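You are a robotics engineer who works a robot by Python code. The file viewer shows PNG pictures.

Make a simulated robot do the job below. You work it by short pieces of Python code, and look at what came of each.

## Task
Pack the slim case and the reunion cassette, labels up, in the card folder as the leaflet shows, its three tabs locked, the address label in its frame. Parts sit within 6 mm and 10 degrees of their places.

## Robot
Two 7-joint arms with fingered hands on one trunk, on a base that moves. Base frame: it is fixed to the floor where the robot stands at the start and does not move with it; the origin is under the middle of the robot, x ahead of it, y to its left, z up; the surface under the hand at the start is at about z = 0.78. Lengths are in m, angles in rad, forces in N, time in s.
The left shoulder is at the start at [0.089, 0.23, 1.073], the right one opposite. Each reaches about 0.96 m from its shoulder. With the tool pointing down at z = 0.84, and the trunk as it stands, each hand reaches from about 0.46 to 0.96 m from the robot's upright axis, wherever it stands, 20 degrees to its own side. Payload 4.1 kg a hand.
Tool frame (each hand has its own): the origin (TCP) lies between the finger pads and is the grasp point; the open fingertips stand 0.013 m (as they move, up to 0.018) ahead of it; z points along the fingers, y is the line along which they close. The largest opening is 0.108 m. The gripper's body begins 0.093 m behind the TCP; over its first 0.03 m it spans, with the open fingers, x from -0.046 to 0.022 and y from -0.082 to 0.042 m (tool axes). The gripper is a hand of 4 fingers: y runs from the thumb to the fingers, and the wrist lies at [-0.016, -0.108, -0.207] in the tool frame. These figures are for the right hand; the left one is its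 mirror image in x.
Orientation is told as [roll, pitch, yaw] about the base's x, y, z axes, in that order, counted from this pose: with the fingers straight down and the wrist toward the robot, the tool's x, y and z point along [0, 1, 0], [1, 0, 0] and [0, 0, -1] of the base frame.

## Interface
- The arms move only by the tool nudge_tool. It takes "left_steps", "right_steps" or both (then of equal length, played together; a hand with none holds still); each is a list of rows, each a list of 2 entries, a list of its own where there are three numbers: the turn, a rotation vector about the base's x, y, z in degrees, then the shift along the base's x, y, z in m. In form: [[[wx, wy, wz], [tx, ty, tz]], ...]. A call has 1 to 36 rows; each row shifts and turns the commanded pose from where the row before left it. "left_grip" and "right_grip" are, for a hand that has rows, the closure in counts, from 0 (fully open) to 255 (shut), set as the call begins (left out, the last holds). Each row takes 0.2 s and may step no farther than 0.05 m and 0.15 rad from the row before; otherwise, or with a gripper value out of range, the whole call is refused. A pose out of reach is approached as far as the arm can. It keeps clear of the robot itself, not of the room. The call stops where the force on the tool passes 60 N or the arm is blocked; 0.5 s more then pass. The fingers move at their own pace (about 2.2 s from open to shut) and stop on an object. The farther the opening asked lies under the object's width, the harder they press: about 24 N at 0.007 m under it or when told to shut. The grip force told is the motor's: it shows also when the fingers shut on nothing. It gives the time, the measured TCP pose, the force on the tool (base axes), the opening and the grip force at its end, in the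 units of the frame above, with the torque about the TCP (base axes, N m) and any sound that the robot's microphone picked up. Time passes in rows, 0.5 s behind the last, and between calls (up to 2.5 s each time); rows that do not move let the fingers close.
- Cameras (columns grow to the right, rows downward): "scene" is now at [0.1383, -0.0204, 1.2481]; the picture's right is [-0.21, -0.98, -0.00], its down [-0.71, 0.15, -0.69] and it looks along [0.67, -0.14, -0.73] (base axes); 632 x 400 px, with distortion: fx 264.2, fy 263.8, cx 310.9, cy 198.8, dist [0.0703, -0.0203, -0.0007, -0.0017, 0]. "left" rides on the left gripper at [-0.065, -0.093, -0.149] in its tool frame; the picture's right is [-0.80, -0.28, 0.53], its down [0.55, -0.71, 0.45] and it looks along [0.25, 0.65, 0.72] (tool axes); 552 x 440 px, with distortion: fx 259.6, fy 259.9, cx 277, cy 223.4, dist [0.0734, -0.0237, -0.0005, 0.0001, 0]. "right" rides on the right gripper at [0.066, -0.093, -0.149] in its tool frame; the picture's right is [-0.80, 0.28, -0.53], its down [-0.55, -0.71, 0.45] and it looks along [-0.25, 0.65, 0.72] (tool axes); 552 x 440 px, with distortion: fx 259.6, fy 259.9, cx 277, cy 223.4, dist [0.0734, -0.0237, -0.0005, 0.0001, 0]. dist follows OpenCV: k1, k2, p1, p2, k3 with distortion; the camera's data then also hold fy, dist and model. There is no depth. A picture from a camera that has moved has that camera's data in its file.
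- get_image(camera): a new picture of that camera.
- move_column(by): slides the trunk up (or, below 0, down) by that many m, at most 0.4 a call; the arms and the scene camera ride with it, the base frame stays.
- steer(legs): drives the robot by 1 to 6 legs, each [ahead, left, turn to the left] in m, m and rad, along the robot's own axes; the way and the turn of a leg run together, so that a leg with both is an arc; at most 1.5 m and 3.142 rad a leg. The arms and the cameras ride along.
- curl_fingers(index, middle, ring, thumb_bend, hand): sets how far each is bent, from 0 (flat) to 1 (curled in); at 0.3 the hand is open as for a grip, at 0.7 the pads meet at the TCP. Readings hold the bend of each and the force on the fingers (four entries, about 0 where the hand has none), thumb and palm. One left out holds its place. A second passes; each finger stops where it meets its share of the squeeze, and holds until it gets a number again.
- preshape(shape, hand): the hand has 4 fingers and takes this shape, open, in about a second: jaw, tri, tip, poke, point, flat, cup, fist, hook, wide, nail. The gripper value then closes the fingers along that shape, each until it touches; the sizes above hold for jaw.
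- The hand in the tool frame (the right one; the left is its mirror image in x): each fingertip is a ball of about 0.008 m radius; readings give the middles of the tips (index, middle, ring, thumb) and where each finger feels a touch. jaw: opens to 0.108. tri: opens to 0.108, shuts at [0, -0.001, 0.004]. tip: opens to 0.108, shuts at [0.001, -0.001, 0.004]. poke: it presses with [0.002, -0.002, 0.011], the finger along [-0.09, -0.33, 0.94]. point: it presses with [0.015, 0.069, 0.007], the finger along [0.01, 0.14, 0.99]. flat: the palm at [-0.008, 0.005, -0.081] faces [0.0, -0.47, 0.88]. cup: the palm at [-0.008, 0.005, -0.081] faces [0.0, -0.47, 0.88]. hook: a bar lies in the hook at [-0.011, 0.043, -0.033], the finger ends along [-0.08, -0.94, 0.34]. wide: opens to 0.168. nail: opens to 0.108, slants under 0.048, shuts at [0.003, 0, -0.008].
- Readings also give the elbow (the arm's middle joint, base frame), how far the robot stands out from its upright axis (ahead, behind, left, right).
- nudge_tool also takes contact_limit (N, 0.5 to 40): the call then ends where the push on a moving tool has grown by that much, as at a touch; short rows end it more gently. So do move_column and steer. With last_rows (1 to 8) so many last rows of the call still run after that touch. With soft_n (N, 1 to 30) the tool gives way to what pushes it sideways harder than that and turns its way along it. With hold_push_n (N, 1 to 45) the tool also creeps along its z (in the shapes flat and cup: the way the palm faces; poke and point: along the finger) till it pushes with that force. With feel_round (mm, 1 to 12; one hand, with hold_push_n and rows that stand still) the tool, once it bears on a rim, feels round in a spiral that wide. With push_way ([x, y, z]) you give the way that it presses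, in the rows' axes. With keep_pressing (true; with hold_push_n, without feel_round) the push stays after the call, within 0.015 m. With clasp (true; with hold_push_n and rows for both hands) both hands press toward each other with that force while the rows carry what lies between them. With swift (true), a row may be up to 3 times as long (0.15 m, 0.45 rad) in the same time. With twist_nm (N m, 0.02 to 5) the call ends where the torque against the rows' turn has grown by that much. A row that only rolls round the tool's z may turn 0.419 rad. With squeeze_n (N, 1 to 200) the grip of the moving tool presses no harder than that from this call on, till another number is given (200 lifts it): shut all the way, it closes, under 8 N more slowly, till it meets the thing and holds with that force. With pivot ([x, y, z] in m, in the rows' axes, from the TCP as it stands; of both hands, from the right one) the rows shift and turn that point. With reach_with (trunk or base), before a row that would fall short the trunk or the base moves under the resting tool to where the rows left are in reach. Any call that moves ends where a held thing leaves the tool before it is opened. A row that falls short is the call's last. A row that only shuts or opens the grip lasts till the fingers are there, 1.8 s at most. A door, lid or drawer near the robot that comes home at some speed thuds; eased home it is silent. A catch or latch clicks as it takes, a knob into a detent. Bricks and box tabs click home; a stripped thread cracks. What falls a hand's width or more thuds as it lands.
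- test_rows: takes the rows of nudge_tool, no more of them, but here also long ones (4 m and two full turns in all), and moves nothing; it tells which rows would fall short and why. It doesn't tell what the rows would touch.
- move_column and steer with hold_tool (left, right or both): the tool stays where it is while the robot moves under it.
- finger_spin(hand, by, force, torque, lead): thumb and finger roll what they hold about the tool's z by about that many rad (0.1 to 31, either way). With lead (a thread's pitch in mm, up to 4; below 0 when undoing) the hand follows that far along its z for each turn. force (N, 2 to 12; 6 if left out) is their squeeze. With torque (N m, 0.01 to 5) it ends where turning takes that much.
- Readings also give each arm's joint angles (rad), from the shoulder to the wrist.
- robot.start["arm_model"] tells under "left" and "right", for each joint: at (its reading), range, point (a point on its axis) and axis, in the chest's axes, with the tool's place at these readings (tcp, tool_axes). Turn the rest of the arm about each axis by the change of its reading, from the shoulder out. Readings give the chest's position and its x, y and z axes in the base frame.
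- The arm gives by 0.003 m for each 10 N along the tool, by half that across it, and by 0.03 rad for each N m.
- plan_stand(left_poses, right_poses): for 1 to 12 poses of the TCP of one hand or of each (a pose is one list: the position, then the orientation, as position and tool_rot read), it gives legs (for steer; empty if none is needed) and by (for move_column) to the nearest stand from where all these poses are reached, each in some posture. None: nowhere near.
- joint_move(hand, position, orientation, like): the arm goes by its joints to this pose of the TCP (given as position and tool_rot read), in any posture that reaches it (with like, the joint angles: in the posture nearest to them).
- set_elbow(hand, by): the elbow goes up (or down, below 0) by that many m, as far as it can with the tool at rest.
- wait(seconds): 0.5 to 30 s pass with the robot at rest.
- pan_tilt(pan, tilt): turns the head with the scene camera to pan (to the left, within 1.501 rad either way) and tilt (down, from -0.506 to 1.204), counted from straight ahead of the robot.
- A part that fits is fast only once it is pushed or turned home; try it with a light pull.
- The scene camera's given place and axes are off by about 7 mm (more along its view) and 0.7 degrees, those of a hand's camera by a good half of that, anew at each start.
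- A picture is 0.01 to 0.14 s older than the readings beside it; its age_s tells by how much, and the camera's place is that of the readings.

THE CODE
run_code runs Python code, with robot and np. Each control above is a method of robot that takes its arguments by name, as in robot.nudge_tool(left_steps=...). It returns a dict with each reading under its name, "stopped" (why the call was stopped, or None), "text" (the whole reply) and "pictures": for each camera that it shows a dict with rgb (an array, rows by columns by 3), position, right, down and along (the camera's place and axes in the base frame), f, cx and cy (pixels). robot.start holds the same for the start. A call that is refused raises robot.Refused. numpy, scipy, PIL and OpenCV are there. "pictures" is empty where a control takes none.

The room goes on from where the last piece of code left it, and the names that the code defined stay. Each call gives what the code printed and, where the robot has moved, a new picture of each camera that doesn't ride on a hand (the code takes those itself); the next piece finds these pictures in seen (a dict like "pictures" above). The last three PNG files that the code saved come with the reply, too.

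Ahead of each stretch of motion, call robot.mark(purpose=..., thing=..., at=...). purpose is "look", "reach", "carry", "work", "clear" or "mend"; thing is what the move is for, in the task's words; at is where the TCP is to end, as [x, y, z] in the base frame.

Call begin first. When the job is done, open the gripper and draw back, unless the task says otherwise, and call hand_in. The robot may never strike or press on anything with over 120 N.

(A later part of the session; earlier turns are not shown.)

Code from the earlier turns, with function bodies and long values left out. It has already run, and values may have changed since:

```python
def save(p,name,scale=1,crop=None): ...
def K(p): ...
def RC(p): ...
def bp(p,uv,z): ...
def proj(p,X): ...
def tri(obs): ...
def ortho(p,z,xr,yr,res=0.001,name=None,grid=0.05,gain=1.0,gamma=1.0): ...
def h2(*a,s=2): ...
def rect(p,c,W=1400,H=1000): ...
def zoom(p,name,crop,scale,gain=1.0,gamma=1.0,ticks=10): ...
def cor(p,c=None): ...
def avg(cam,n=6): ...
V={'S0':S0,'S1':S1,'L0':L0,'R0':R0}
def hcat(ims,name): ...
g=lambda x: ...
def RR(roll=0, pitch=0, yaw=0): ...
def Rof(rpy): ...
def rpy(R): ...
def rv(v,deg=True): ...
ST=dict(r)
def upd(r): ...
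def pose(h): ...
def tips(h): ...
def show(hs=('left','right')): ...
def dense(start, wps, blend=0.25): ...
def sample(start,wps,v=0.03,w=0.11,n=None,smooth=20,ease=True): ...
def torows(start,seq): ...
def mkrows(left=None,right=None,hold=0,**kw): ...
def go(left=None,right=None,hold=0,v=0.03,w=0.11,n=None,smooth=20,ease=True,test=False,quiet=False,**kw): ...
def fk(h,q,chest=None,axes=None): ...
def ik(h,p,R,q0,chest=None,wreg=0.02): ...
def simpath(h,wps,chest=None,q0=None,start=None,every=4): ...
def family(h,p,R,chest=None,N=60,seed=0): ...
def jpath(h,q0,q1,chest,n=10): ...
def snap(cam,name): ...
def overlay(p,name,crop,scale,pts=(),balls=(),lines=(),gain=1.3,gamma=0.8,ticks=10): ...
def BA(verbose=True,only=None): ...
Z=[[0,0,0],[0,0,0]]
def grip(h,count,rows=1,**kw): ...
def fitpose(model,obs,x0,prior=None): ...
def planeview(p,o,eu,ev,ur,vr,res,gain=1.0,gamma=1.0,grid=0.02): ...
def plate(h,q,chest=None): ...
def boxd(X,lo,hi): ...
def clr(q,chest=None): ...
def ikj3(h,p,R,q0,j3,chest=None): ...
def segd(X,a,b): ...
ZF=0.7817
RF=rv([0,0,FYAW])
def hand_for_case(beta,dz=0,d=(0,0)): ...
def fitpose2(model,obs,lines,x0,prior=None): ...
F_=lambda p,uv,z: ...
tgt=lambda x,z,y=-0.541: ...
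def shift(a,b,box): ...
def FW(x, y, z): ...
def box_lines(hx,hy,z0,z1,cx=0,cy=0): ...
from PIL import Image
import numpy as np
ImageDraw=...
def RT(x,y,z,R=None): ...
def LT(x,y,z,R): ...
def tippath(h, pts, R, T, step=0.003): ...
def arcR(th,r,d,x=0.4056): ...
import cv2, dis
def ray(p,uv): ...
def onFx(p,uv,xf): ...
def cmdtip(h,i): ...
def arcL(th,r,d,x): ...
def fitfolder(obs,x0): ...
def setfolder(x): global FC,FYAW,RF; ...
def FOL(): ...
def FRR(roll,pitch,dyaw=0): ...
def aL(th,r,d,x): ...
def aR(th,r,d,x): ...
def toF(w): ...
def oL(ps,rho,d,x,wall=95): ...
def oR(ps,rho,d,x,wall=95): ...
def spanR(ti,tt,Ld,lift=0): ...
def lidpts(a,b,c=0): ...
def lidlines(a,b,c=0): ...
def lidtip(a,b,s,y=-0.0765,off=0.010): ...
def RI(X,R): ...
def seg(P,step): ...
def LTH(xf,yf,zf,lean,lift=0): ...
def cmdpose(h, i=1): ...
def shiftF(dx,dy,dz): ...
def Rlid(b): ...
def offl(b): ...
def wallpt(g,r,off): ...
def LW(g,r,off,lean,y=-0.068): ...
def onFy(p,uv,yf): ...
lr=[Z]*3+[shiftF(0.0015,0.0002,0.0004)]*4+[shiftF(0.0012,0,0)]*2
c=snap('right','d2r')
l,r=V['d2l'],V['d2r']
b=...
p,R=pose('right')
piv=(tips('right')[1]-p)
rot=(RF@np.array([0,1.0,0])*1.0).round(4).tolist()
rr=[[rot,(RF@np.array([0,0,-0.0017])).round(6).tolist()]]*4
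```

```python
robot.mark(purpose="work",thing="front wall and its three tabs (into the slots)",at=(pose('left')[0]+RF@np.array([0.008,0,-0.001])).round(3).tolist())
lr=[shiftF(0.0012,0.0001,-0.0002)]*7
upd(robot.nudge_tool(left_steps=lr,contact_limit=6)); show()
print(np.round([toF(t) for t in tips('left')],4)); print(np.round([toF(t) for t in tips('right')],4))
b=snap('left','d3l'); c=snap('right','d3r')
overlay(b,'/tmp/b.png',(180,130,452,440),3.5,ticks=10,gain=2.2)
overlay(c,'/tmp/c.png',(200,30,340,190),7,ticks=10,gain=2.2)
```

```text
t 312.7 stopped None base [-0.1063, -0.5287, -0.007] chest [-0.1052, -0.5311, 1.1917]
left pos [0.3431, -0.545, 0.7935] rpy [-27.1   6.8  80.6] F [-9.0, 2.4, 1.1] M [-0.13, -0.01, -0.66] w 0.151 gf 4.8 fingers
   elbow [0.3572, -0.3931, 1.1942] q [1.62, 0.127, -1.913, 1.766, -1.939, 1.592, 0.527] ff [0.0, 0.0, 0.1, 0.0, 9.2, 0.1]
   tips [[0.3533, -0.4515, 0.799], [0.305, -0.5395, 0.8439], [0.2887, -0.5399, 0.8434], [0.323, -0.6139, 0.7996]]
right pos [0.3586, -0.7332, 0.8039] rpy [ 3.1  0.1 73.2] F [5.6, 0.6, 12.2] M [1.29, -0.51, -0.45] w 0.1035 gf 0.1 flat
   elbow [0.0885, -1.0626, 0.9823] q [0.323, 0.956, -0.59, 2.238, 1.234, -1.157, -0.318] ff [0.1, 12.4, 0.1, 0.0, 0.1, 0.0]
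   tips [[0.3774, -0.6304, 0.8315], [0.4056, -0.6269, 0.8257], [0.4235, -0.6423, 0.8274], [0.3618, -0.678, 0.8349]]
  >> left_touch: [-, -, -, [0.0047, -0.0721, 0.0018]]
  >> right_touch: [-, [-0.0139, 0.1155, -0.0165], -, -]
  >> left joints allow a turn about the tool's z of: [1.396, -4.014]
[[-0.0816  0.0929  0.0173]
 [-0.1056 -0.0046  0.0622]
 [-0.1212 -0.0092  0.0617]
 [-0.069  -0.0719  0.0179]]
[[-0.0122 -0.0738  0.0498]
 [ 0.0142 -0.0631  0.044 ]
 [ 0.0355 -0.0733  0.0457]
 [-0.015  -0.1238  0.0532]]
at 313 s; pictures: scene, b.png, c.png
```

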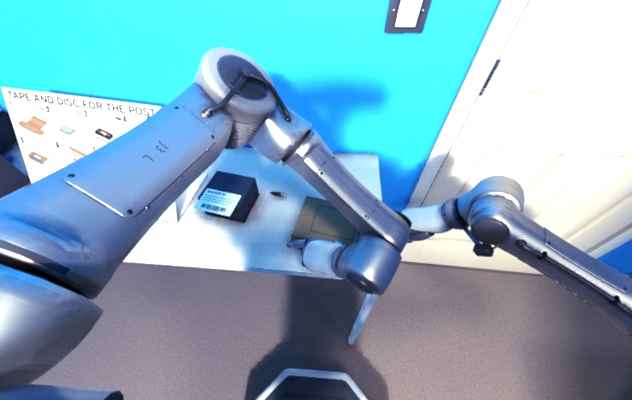

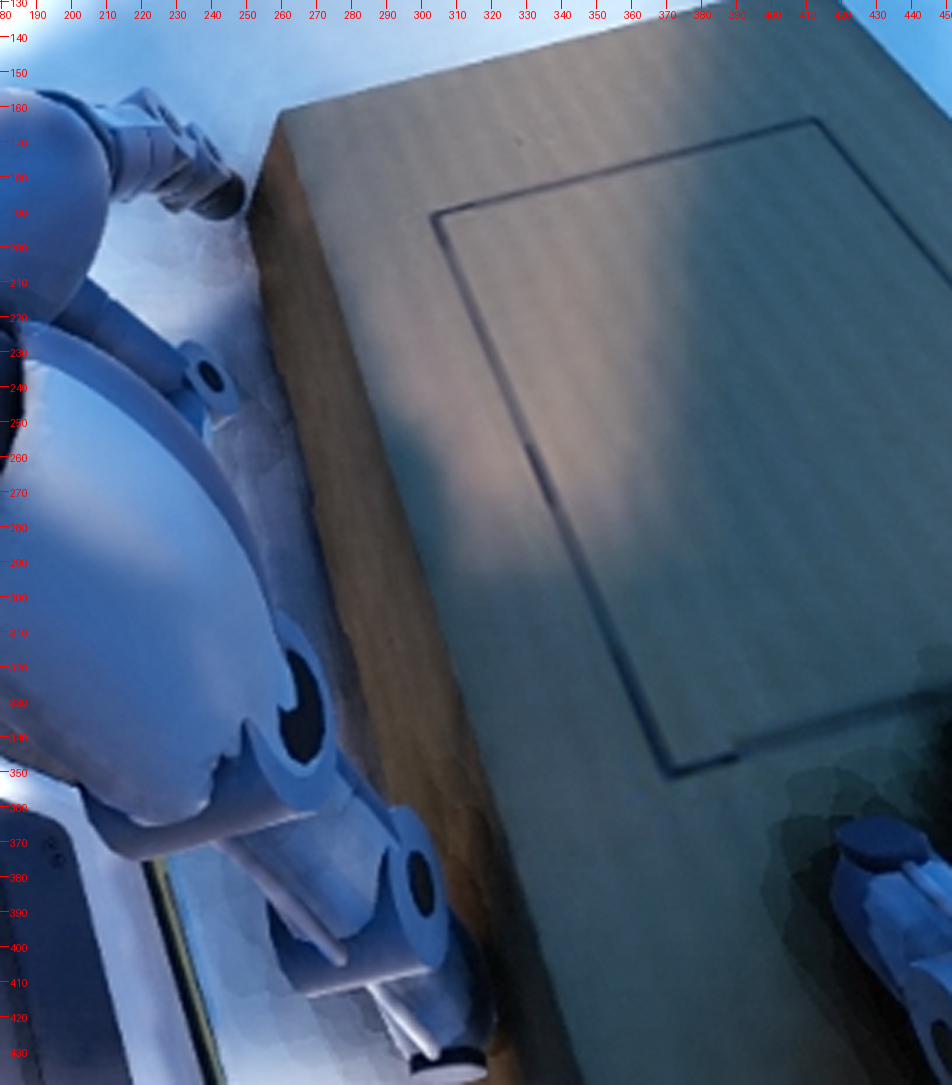

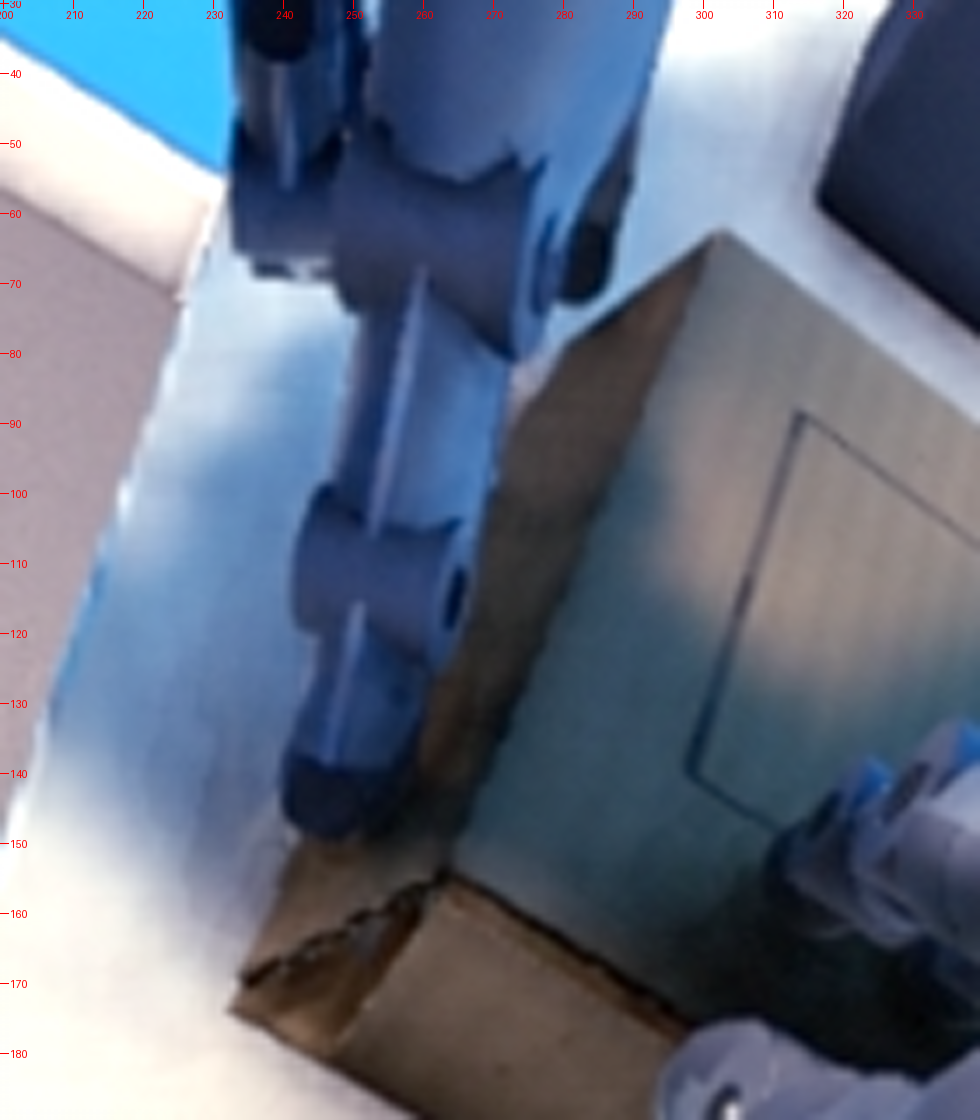

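```python
l,r=V['d3l'],V['d3r']
print('lip corner',F_(r,[(231.7,173.7),(246.5,181)],ZF))
for n,uv in [('wall bottom corner',(233.5,170)),('crease',(263,154.5)),('side wall top',(261.5,158.5)),('side wall foot',(246.5,181)),('lip',(231.7,173.7))]: print(n,onFy(r,uv,-0.097))
for n,a,b in [('crease left',(260,161.5),(302.5,62)),('frame FL',(303.5,191.5),(313.7,89)),('frame FR',(371.5,350.5),(298.3,140))]:
    X,e=tri([(l,np.array(a)),(r,np.array(b))]); print(n,toF(X).round(4),e)
print(ST['right_fingertips'],ST['right_bend']);print(ST['left_fingertips'],ST['left_bend'])
for k in ('d0l','d1l','d2l','d3l'): print(k,V[k]['st']['left_fingertips'][3],V[k]['st']['left_touch'])
print('cmd',toF(cmdtip('right',1)).round(4),toF(cmdtip('left',3)).round(4))
zoom(r,'/tmp/a.png',(222,130,282,190),16,gain=2.5,ticks=5)
zoom(l,'/tmp/b.png',(235,150,335,440),4.5,gain=2.5,ticks=10)
```

```text
lip corner [[-0.0655, -0.1011], [-0.051, -0.0989]]
wall bottom corner [-0.0658 -0.097   0.0011]
crease [-0.0519 -0.097   0.0339]
side wall top [-0.0511 -0.097   0.0297]
side wall foot [-0.0508 -0.097  -0.0018]
lip [-0.0655 -0.097  -0.0041]
crease left [-0.061   0.0953  0.0365] [array([-0.1,  0. ]), array([0.1, 0.1])]
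frame FL [-0.0346  0.0541  0.0367] [array([-0.,  0.]), array([0., 0.])]
frame FR [-0.0293 -0.0552  0.038 ] [array([-0.6,  0.1]), array([0.3, 0.1])]
[[0.0133, 0.1038, -0.027], [-0.013, 0.1153, -0.0226], [-0.0345, 0.1058, -0.0255], [0.0146, 0.0537, -0.0303]] [0.0, 0.0, 0.0, 0.7]
[[-0.0029, 0.0926, -0.0172], [0.0115, -0.0068, -0.062], [0.0262, -0.0098, -0.0685], [0.0087, -0.0715, -0.0018]] [0.1, 1.0, 1.0, 0.22]
d0l [0.0076, -0.0673, -0.0003] [[-0.0183, 0.0786, 0.002], None, None, [0.0045, -0.0673, 0.0057]]
d1l [0.0076, -0.0673, -0.0003] [[0.0042, 0.0722, 0.004], None, None, [0.0047, -0.0692, 0.005]]
d2l [0.0088, -0.0703, -0.0019] [None, None, None, [0.0046, -0.0703, 0.0034]]
d3l [0.0087, -0.0715, -0.0018] [None, None, None, [0.0047, -0.0721, 0.0018]]
cmd [ 0.0091 -0.0656  0.0303] [-0.0629 -0.0714  0.0173]
at 313 s; pictures: scene, a.png, b.png
```

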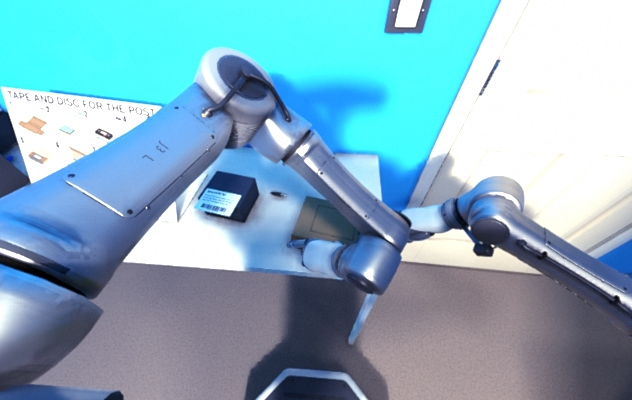

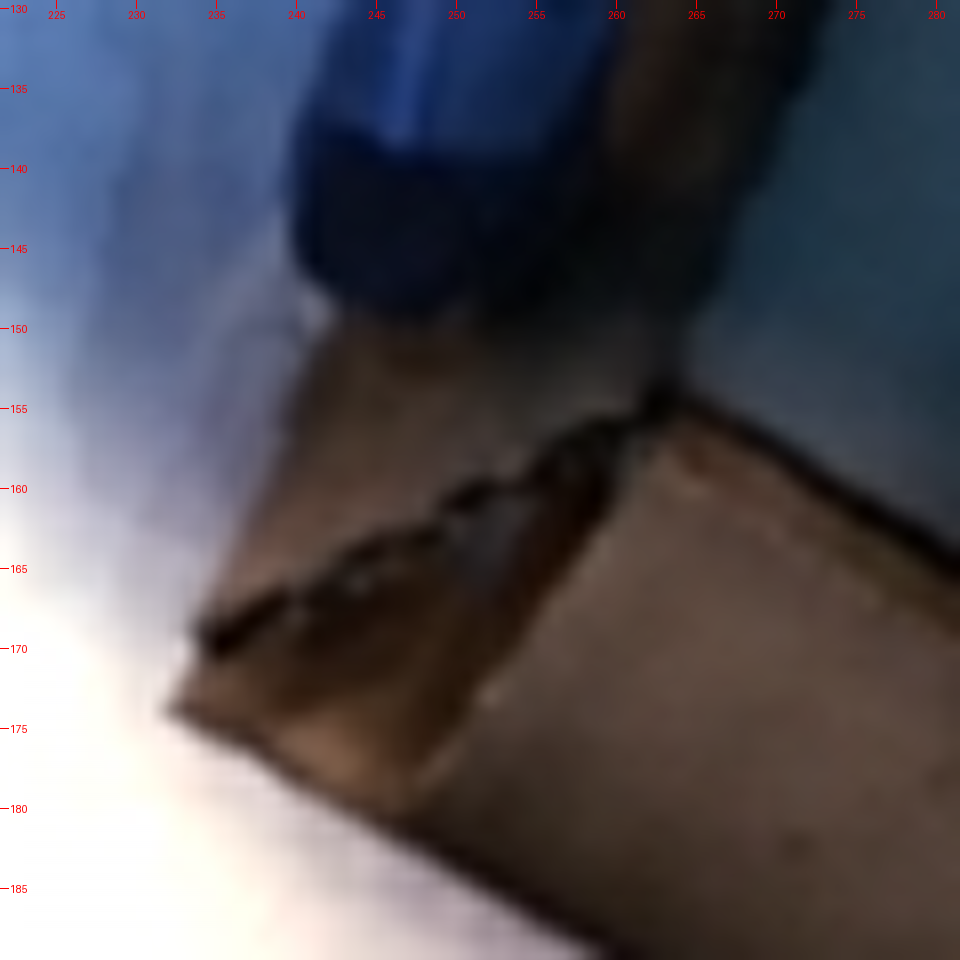

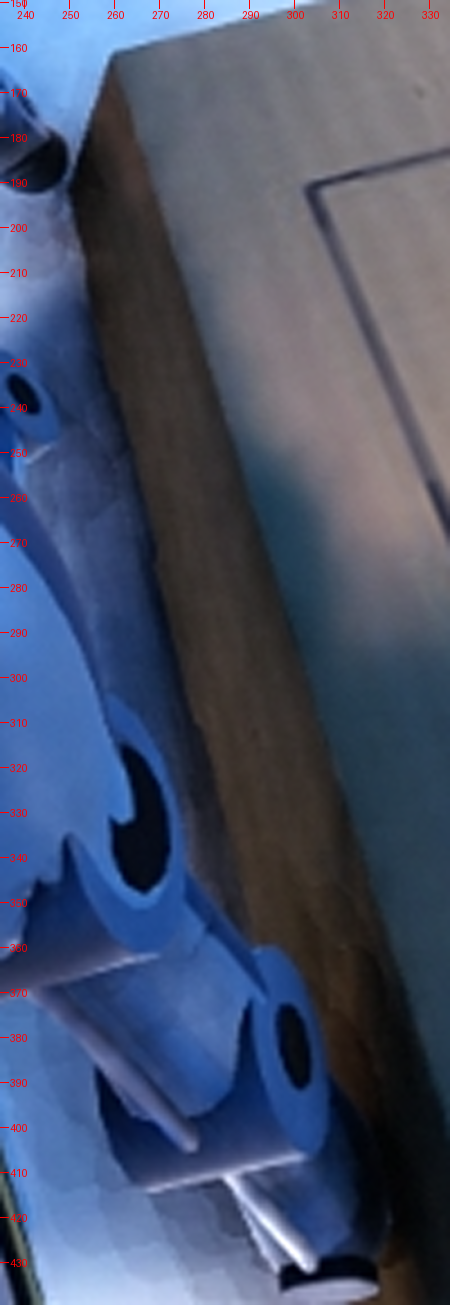

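```python
robot.mark(purpose="mend",thing="tabs caught on the lip's edge (lift them over it)",at=(pose('left')[0]+RF@np.array([-0.004,0,-0.003])).round(3).tolist())
lr=[shiftF(-0.002,0,0),shiftF(-0.002,0,-0.0008),shiftF(-0.0016,0,-0.002),shiftF(-0.0013,0,-0.003),shiftF(-0.0011,0,-0.003),Z]+[shiftF(0.0003,0,0.0013)]*4
rr=[shiftF(0.0007,0,0)]*3+[Z]*2+[shiftF(0,0,0.00125)]*5
upd(robot.nudge_tool(left_steps=lr,right_steps=rr)); show()
print(np.round([toF(t) for t in tips('left')],4)); print(np.round([toF(t) for t in tips('right')],4))
b=snap('left','d4l'); c=snap('right','d4r')
zoom(c,'/tmp/a.png',(222,125,292,190),14,gain=2.5,ticks=5)
overlay(b,'/tmp/b.png',(180,130,452,440),3.5,ticks=10,gain=2.2)
```

```text
t 315.2 stopped None base [-0.1064, -0.5287, -0.007] chest [-0.1042, -0.5294, 1.1914]
left pos [0.3395, -0.5445, 0.7884] rpy [-27.2   6.5  81.4] F [-4.5, -0.3, -0.2] M [0.04, 0.0, -0.27] w 0.1503 gf 1.5 fingers
   elbow [0.3543, -0.3973, 1.1879] q [1.607, 0.113, -1.918, 1.763, -1.939, 1.6, 0.55] ff [0.0, 0.1, 0.0, 0.1, 3.4, 0.1]
   tips [[0.3484, -0.4509, 0.7945], [0.3012, -0.5398, 0.8387], [0.2849, -0.5405, 0.8381], [0.3203, -0.6137, 0.7941]]
right pos [0.3596, -0.7324, 0.8069] rpy [ 3.5  0.7 73.2] F [5.7, 2.7, 9.8] M [0.95, -0.34, -0.39] w 0.1035 gf 0.0 flat
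   elbow [0.0928, -1.0643, 0.9847] q [0.337, 0.96, -0.592, 2.241, 1.244, -1.175, -0.304] ff [0.0, 9.5, 0.0, 0.0, 0.0, 0.0]
   tips [[0.3785, -0.6293, 0.8333], [0.4033, -0.6272, 0.8237], [0.4247, -0.6412, 0.8289], [0.363, -0.6769, 0.8373]]
  >> left_touch: [-, -, -, [0.004, -0.072, 0.0027]]
  >> right_touch: [-, [-0.0109, 0.1133, -0.0135], -, -]
  >> left joints allow a turn about the tool's z of: [1.396, -4.189]
  >> right joints allow a turn about the tool's z of: [0.873, -2.618]
[[-0.0865  0.0922  0.0128]
 [-0.1092 -0.0059  0.057 ]
 [-0.1248 -0.0108  0.0564]
 [-0.0716 -0.0724  0.0124]]
[[-0.0113 -0.0724  0.0516]
 [ 0.012  -0.064   0.042 ]
 [ 0.0363 -0.072   0.0472]
 [-0.014  -0.1224  0.0556]]
at 315 s; pictures: scene, a.png, b.png
```

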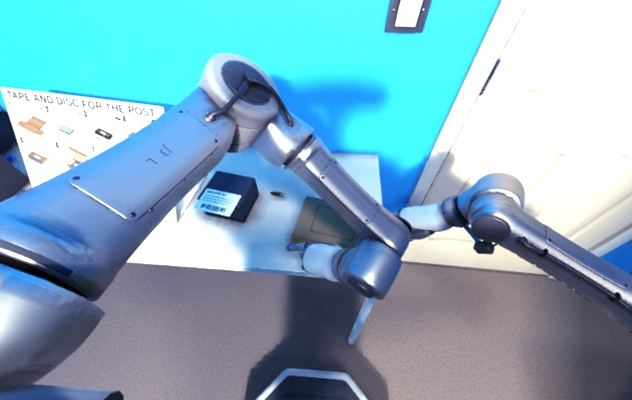

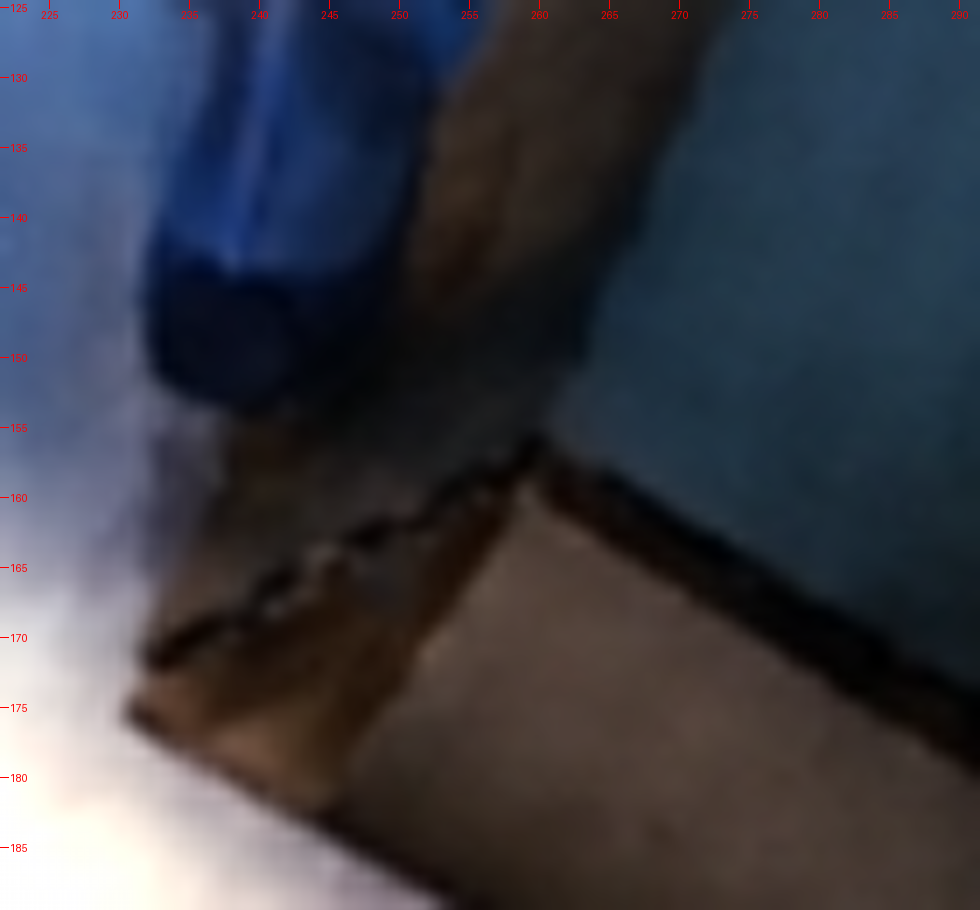

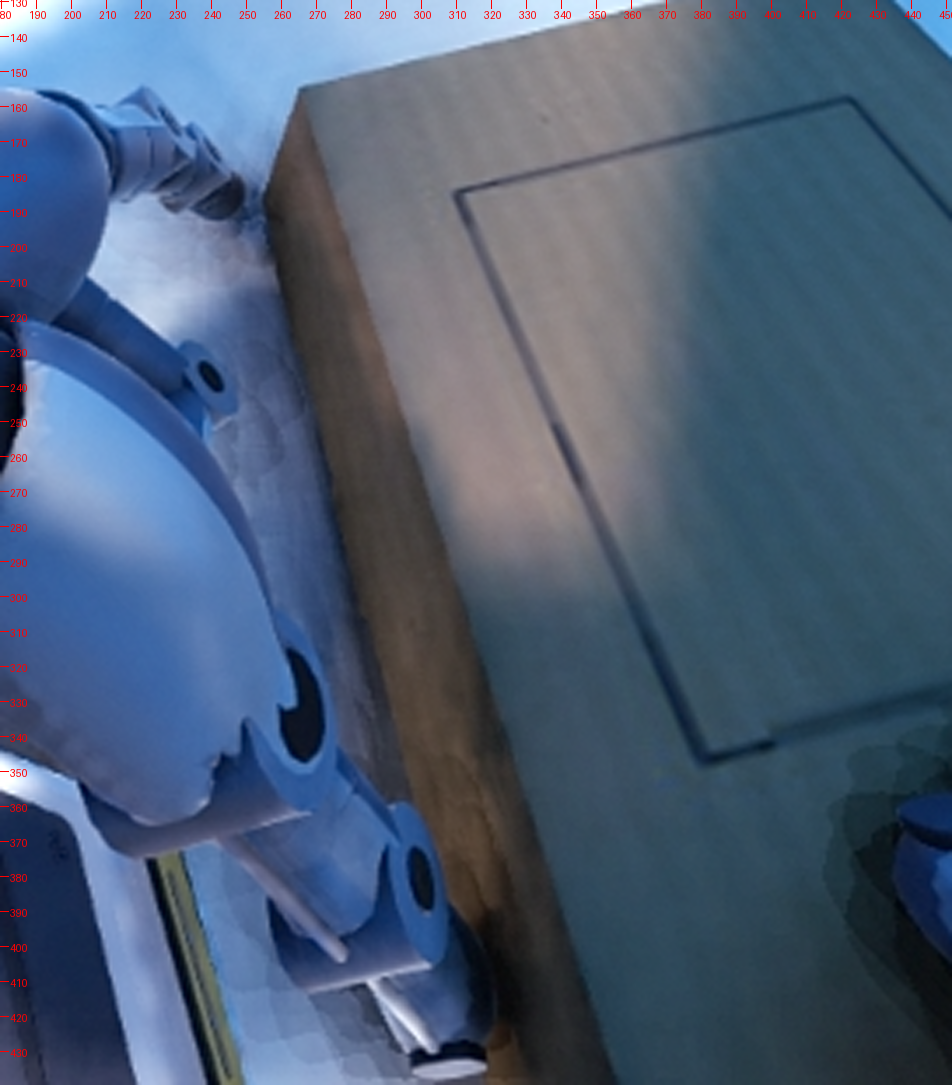

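```python
lr=[Z]+[shiftF(0.0001,0,0.001)]*3
rr=[shiftF(0.0004,0.0005,0.0011)]*4
upd(robot.nudge_tool(left_steps=lr,right_steps=rr)); show()
print(np.round([toF(t) for t in tips('left')],4)); print(np.round([toF(t) for t in tips('right')],4))
b=snap('left','d5l'); c=snap('right','d5r')
zoom(c,'/tmp/a.png',(222,125,292,190),14,gain=2.5,ticks=5)
overlay(b,'/tmp/b.png',(180,130,452,440),3.5,ticks=10,gain=2.2)
```

```text
t 316.5 stopped None base [-0.1063, -0.5288, -0.007] chest [-0.104, -0.5298, 1.1914]
left pos [0.3399, -0.5446, 0.7916] rpy [-27.2   6.5  81.5] F [-2.9, 0.1, -0.1] M [0.02, -0.02, -0.22] w 0.15 gf 1.3 fingers
   elbow [0.3583, -0.3986, 1.1891] q [1.613, 0.115, -1.915, 1.766, -1.934, 1.604, 0.55] ff [0.1, 0.1, 0.1, 0.0, 2.9, 0.0]
   tips [[0.3486, -0.451, 0.7977], [0.3016, -0.54, 0.8419], [0.2853, -0.5407, 0.8413], [0.3201, -0.6135, 0.7974]]
right pos [0.3585, -0.7325, 0.8111] rpy [ 3.6  1.5 73.6] F [3.8, -0.2, 5.0] M [0.6, -0.26, -0.25] w 0.1035 gf 0.0 flat
   elbow [0.0983, -1.0649, 0.9814] q [0.353, 0.96, -0.597, 2.244, 1.246, -1.192, -0.293] ff [0.0, 5.7, 0.0, 0.0, 0.1, 0.0]
   tips [[0.3769, -0.629, 0.8362], [0.4011, -0.6274, 0.8254], [0.4231, -0.6406, 0.8316], [0.3617, -0.6766, 0.8409]]
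  >> left_touch: [-, -, -, [0.004, -0.071, 0.0033]]
  >> right_touch: [-, [-0.0109, 0.1121, -0.0116], -, -]
  >> left joints allow a turn about the tool's z of: [1.396, -4.189]
  >> right joints allow a turn about the tool's z of: [0.873, -2.618]
[[-0.0863  0.0921  0.016 ]
 [-0.1087 -0.006   0.0602]
 [-0.1243 -0.0109  0.0596]
 [-0.0718 -0.0722  0.0157]]
[[-0.0131 -0.0725  0.0545]
 [ 0.0099 -0.0648  0.0437]
 [ 0.0346 -0.0718  0.0499]
 [-0.0154 -0.1225  0.0592]]
at 316 s; pictures: scene, a.png, b.png
```

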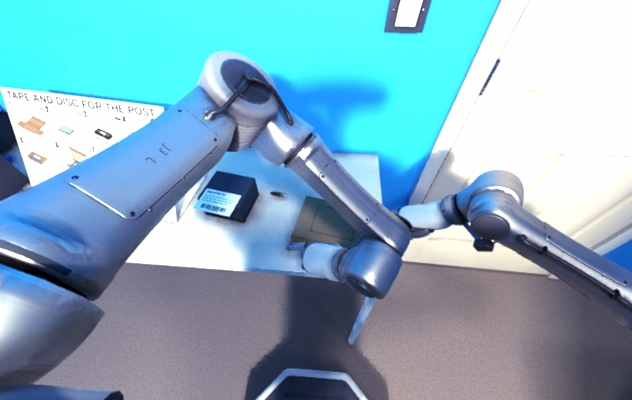

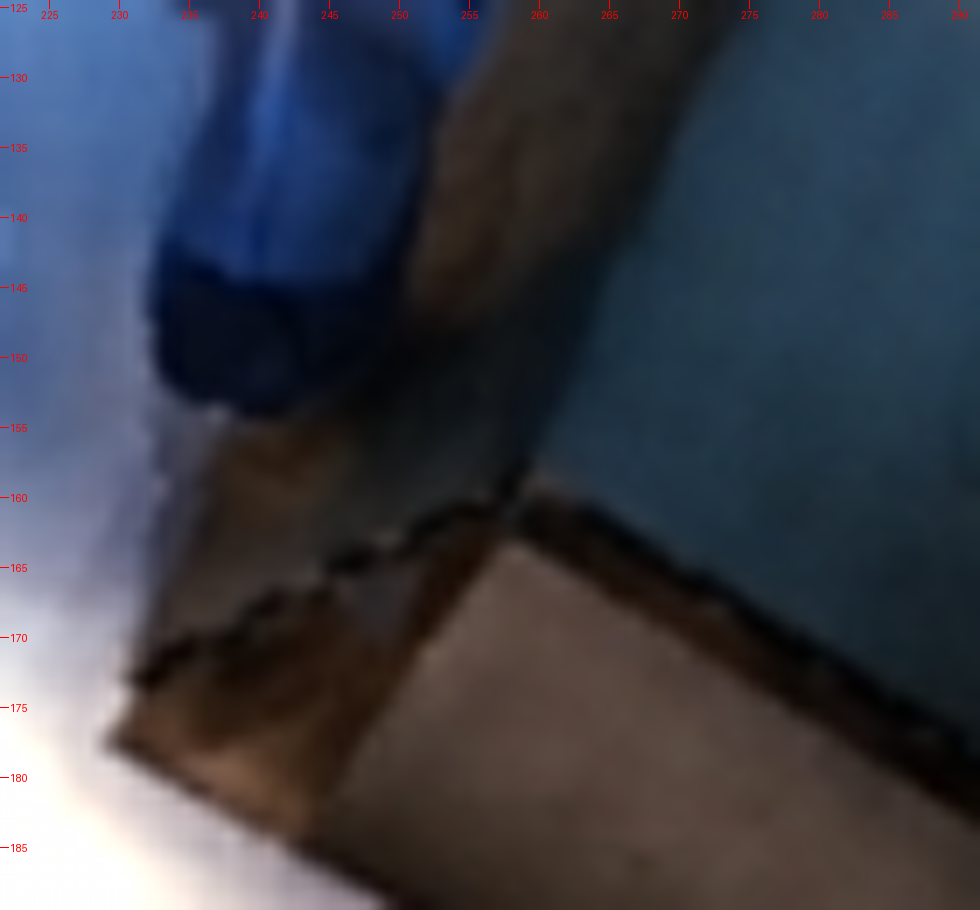

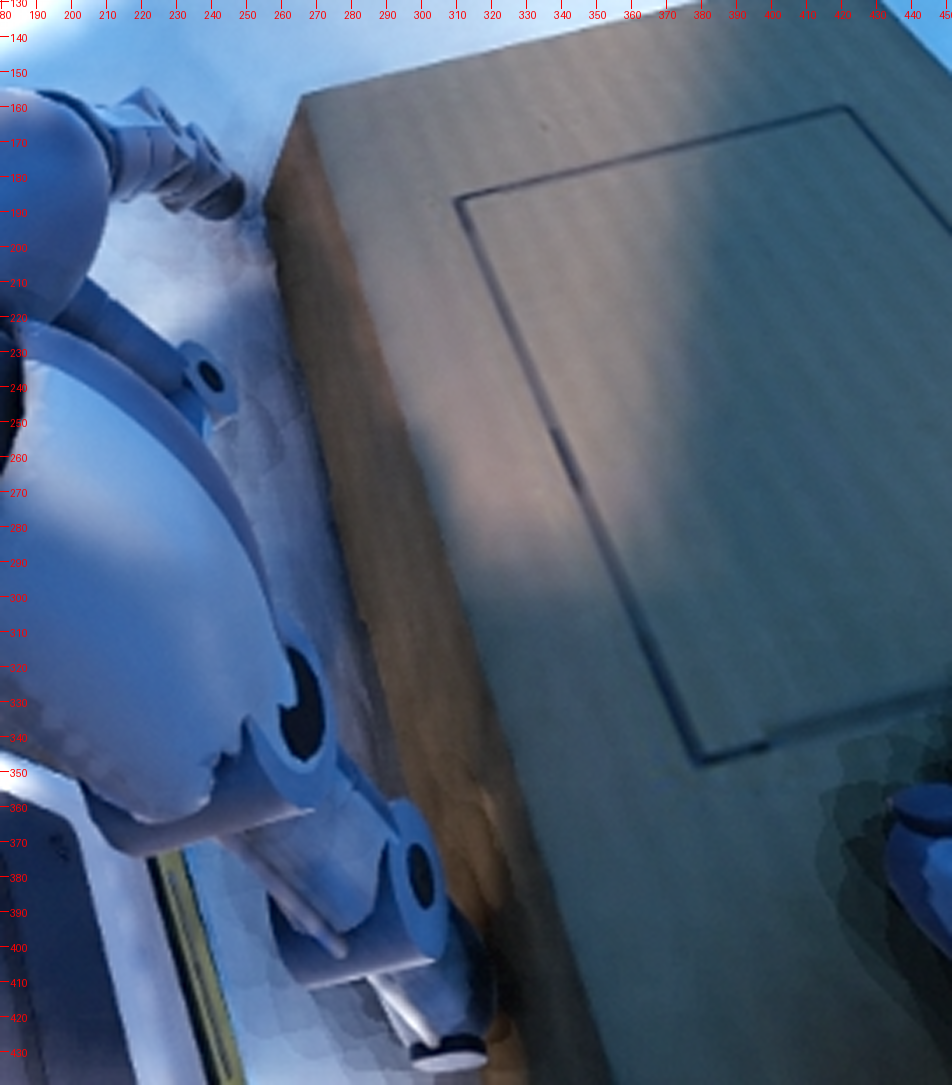

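```python
def sideview(p,lipuv,yaw,res=0.0001,xr=(-0.012,0.06),zr=(-0.006,0.046)):
    O=bp(p,[lipuv],ZF-0.0008)[0]; ex=rv([0,0,yaw])@np.array([1.,0,0])
    xs=np.arange(xr[0],xr[1],res); zs=np.arange(zr[1],zr[0],-res); X,Zz=np.meshgrid(xs,zs)
    W=O+X.ravel()[:,None]*ex+(Zz.ravel()[:,None]+0.0008)*np.array([0,0,1.])
    uv=proj(p,W).astype(np.float32)
    im=cv2.remap(p['rgb'].astype(np.float32),uv[:,0].reshape(X.shape),uv[:,1].reshape(X.shape),cv2.INTER_CUBIC)
    I=Image.fromarray((255*np.clip(im*2.6/255,0,1)**0.8).astype(np.uint8)); d=ImageDraw.Draw(I)
    for z in np.arange(0,0.045,0.005):
        v=(zr[1]-z)/res; d.line([(0,v),(25,v)],fill=(255,0,0)); d.text((27,v-5),'%d'%round(z*1000),fill=(255,0,0))
        for x in np.arange(0,xr[1],0.01): u=(x-xr[0])/res; d.line([(u-3,v),(u+3,v)],fill=(255,255,0)); d.line([(u,v-3),(u,v+3)],fill=(255,255,0))
    return np.array(I)
A=[sideview(V['c9r'],(222,156),-15),sideview(V['d3r'],(231.7,173.7),-12.8),sideview(V['d4r'],(230.2,175.3),-12.8),sideview(V['d5r'],(228.8,177.3),-12.8)]
Image.fromarray(np.vstack([np.hstack(A[:2]),np.hstack(A[2:])])).save('/tmp/a.png')
```

```text
at 316 s; pictures: a.png
```

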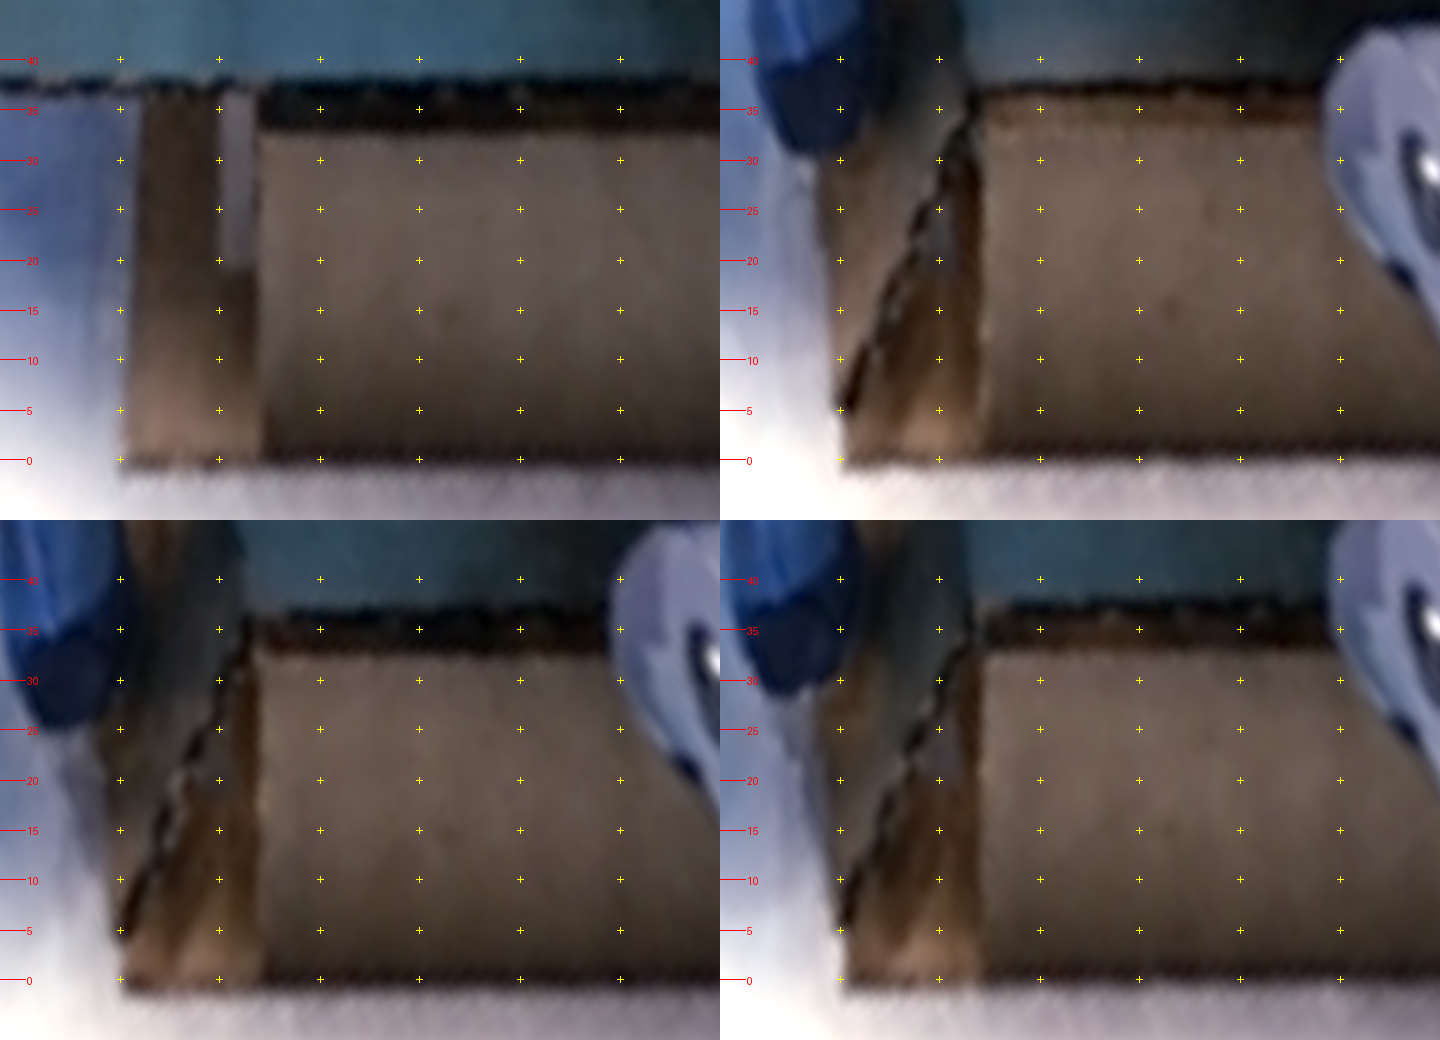

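```python
robot.mark(purpose="work",thing="front wall and its three tabs (over the lip)",at=(pose('left')[0]+RF@np.array([0.004,0,0.001])).round(3).tolist())
lr=[Z]+[shiftF(0.0009,0,0.0003)]*5
rr=[shiftF(0,0,0.0012)]+[shiftF(-0.0001,0,0)]*5
upd(robot.nudge_tool(left_steps=lr,right_steps=rr,contact_limit=3.5)); show()
print(np.round([toF(t) for t in tips('left')],4)); print(np.round([toF(t) for t in tips('right')],4))
b=snap('left','d6l'); c=snap('right','d6r')
zoom(c,'/tmp/a.png',(222,125,292,190),14,gain=2.5,ticks=5)
overlay(b,'/tmp/b.png',(180,130,452,440),3.5,ticks=10,gain=2.2)
```

```text
t 318.2 stopped None base [-0.1063, -0.5287, -0.007] chest [-0.104, -0.5299, 1.1914]
left pos [0.3434, -0.5456, 0.7939] rpy [-27.2   6.5  81.4] F [-3.1, 0.8, -0.7] M [0.04, -0.02, -0.25] w 0.1497 gf 2.6 fingers
   elbow [0.3573, -0.3958, 1.1911] q [1.618, 0.124, -1.911, 1.761, -1.932, 1.6, 0.536] ff [0.0, 0.0, 0.0, 0.0, 3.5, 0.0]
   tips [[0.3523, -0.452, 0.8], [0.3051, -0.5409, 0.8442], [0.2888, -0.5416, 0.8436], [0.3235, -0.6145, 0.7997]]
right pos [0.3605, -0.7336, 0.8102] rpy [ 3.7  2.1 73.7] F [2.3, -1.1, 4.4] M [0.43, -0.11, -0.25] w 0.1035 gf 0.1 flat
   elbow [0.1023, -1.0628, 0.9892] q [0.358, 0.96, -0.6, 2.241, 1.246, -1.199, -0.291] ff [0.1, 3.6, 0.0, 0.0, 0.0, 0.0]
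   tips [[0.3788, -0.6298, 0.8342], [0.4059, -0.6271, 0.8266], [0.425, -0.6415, 0.8296], [0.3638, -0.6775, 0.8394]]
  >> left_touch: [-, -, -, [0.0039, -0.071, 0.0028]]
  >> right_touch: [-, [-0.0118, 0.1147, -0.0146], -, -]
  >> left joints allow a turn about the tool's z of: [1.396, -4.189]
  >> right joints allow a turn about the tool's z of: [0.873, -2.618]
[[-0.0825  0.0921  0.0183]
 [-0.1051 -0.006   0.0625]
 [-0.1207 -0.0108  0.0619]
 [-0.0683 -0.0723  0.018 ]]
[[-0.0109 -0.0729  0.0525]
 [ 0.0145 -0.0632  0.0449]
 [ 0.0367 -0.0721  0.0479]
 [-0.0132 -0.1228  0.0577]]
at 318 s; pictures: scene, a.png, b.png
```

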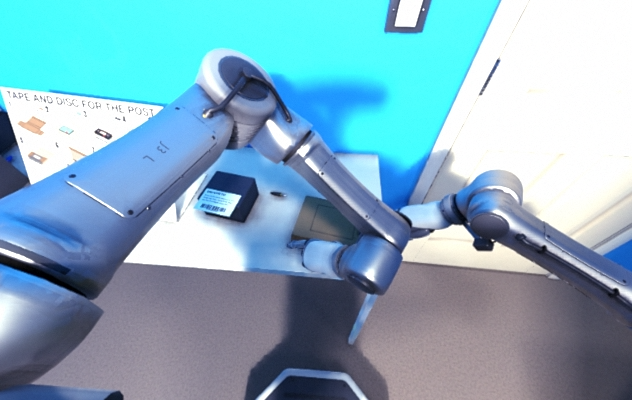

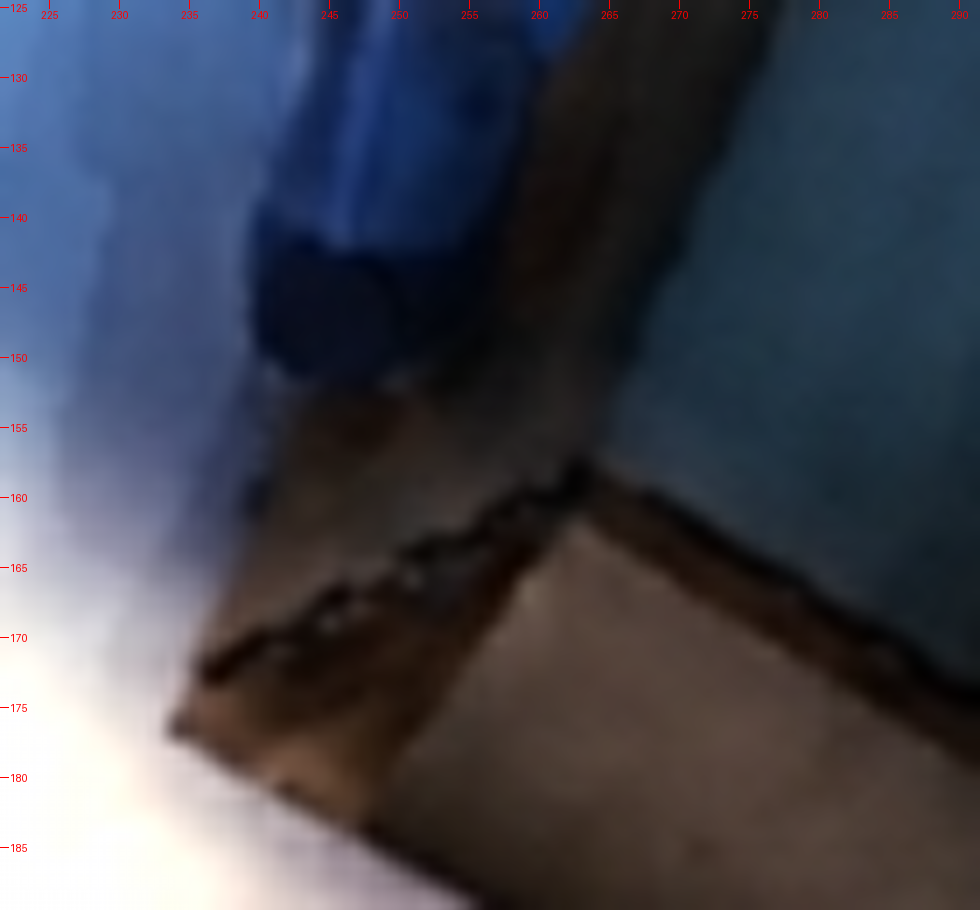

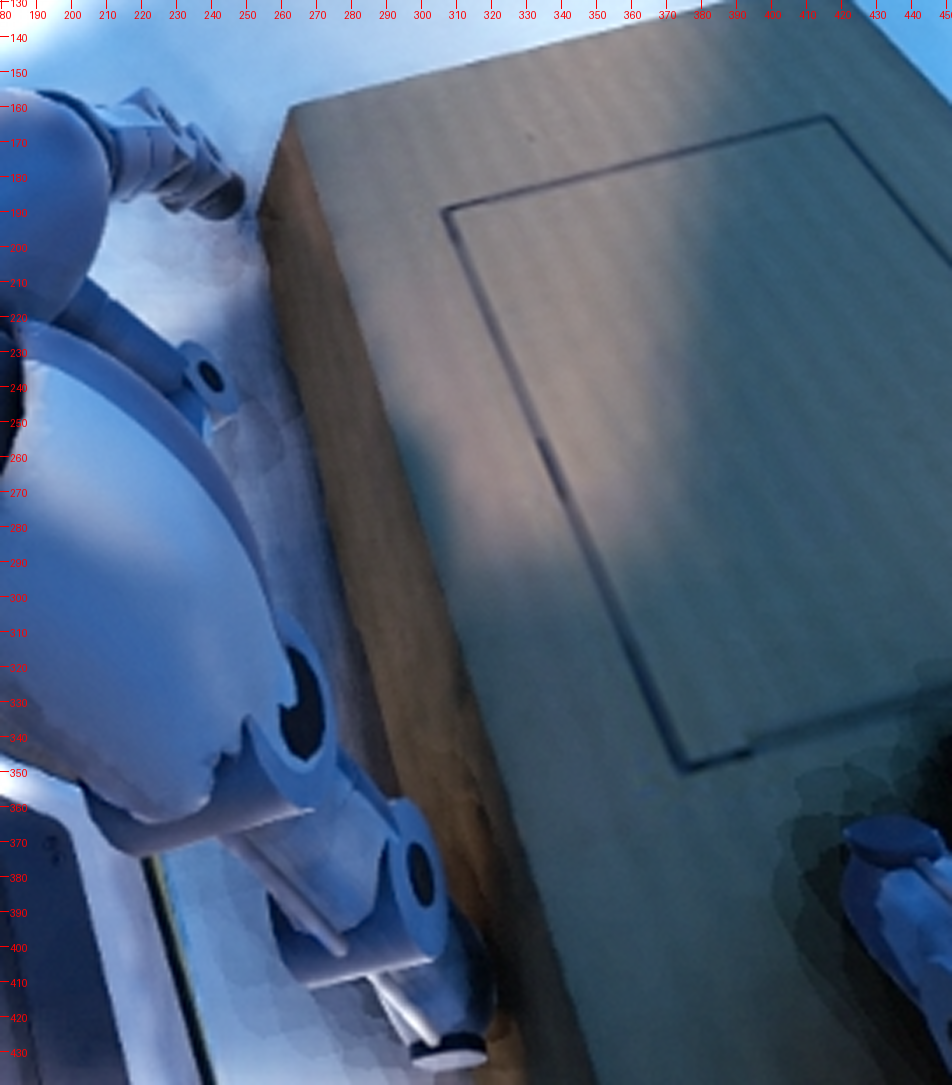

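```python
l,r=V['d6l'],V['d6r']
zoom(l,'/tmp/a.png',(240,90,552,440),3.2,gain=2.2,ticks=10)
zoom(r,'/tmp/b.png',(220,40,400,250),5.5,gain=2.2,ticks=10)
```

```text
at 318 s; pictures: a.png, b.png
```

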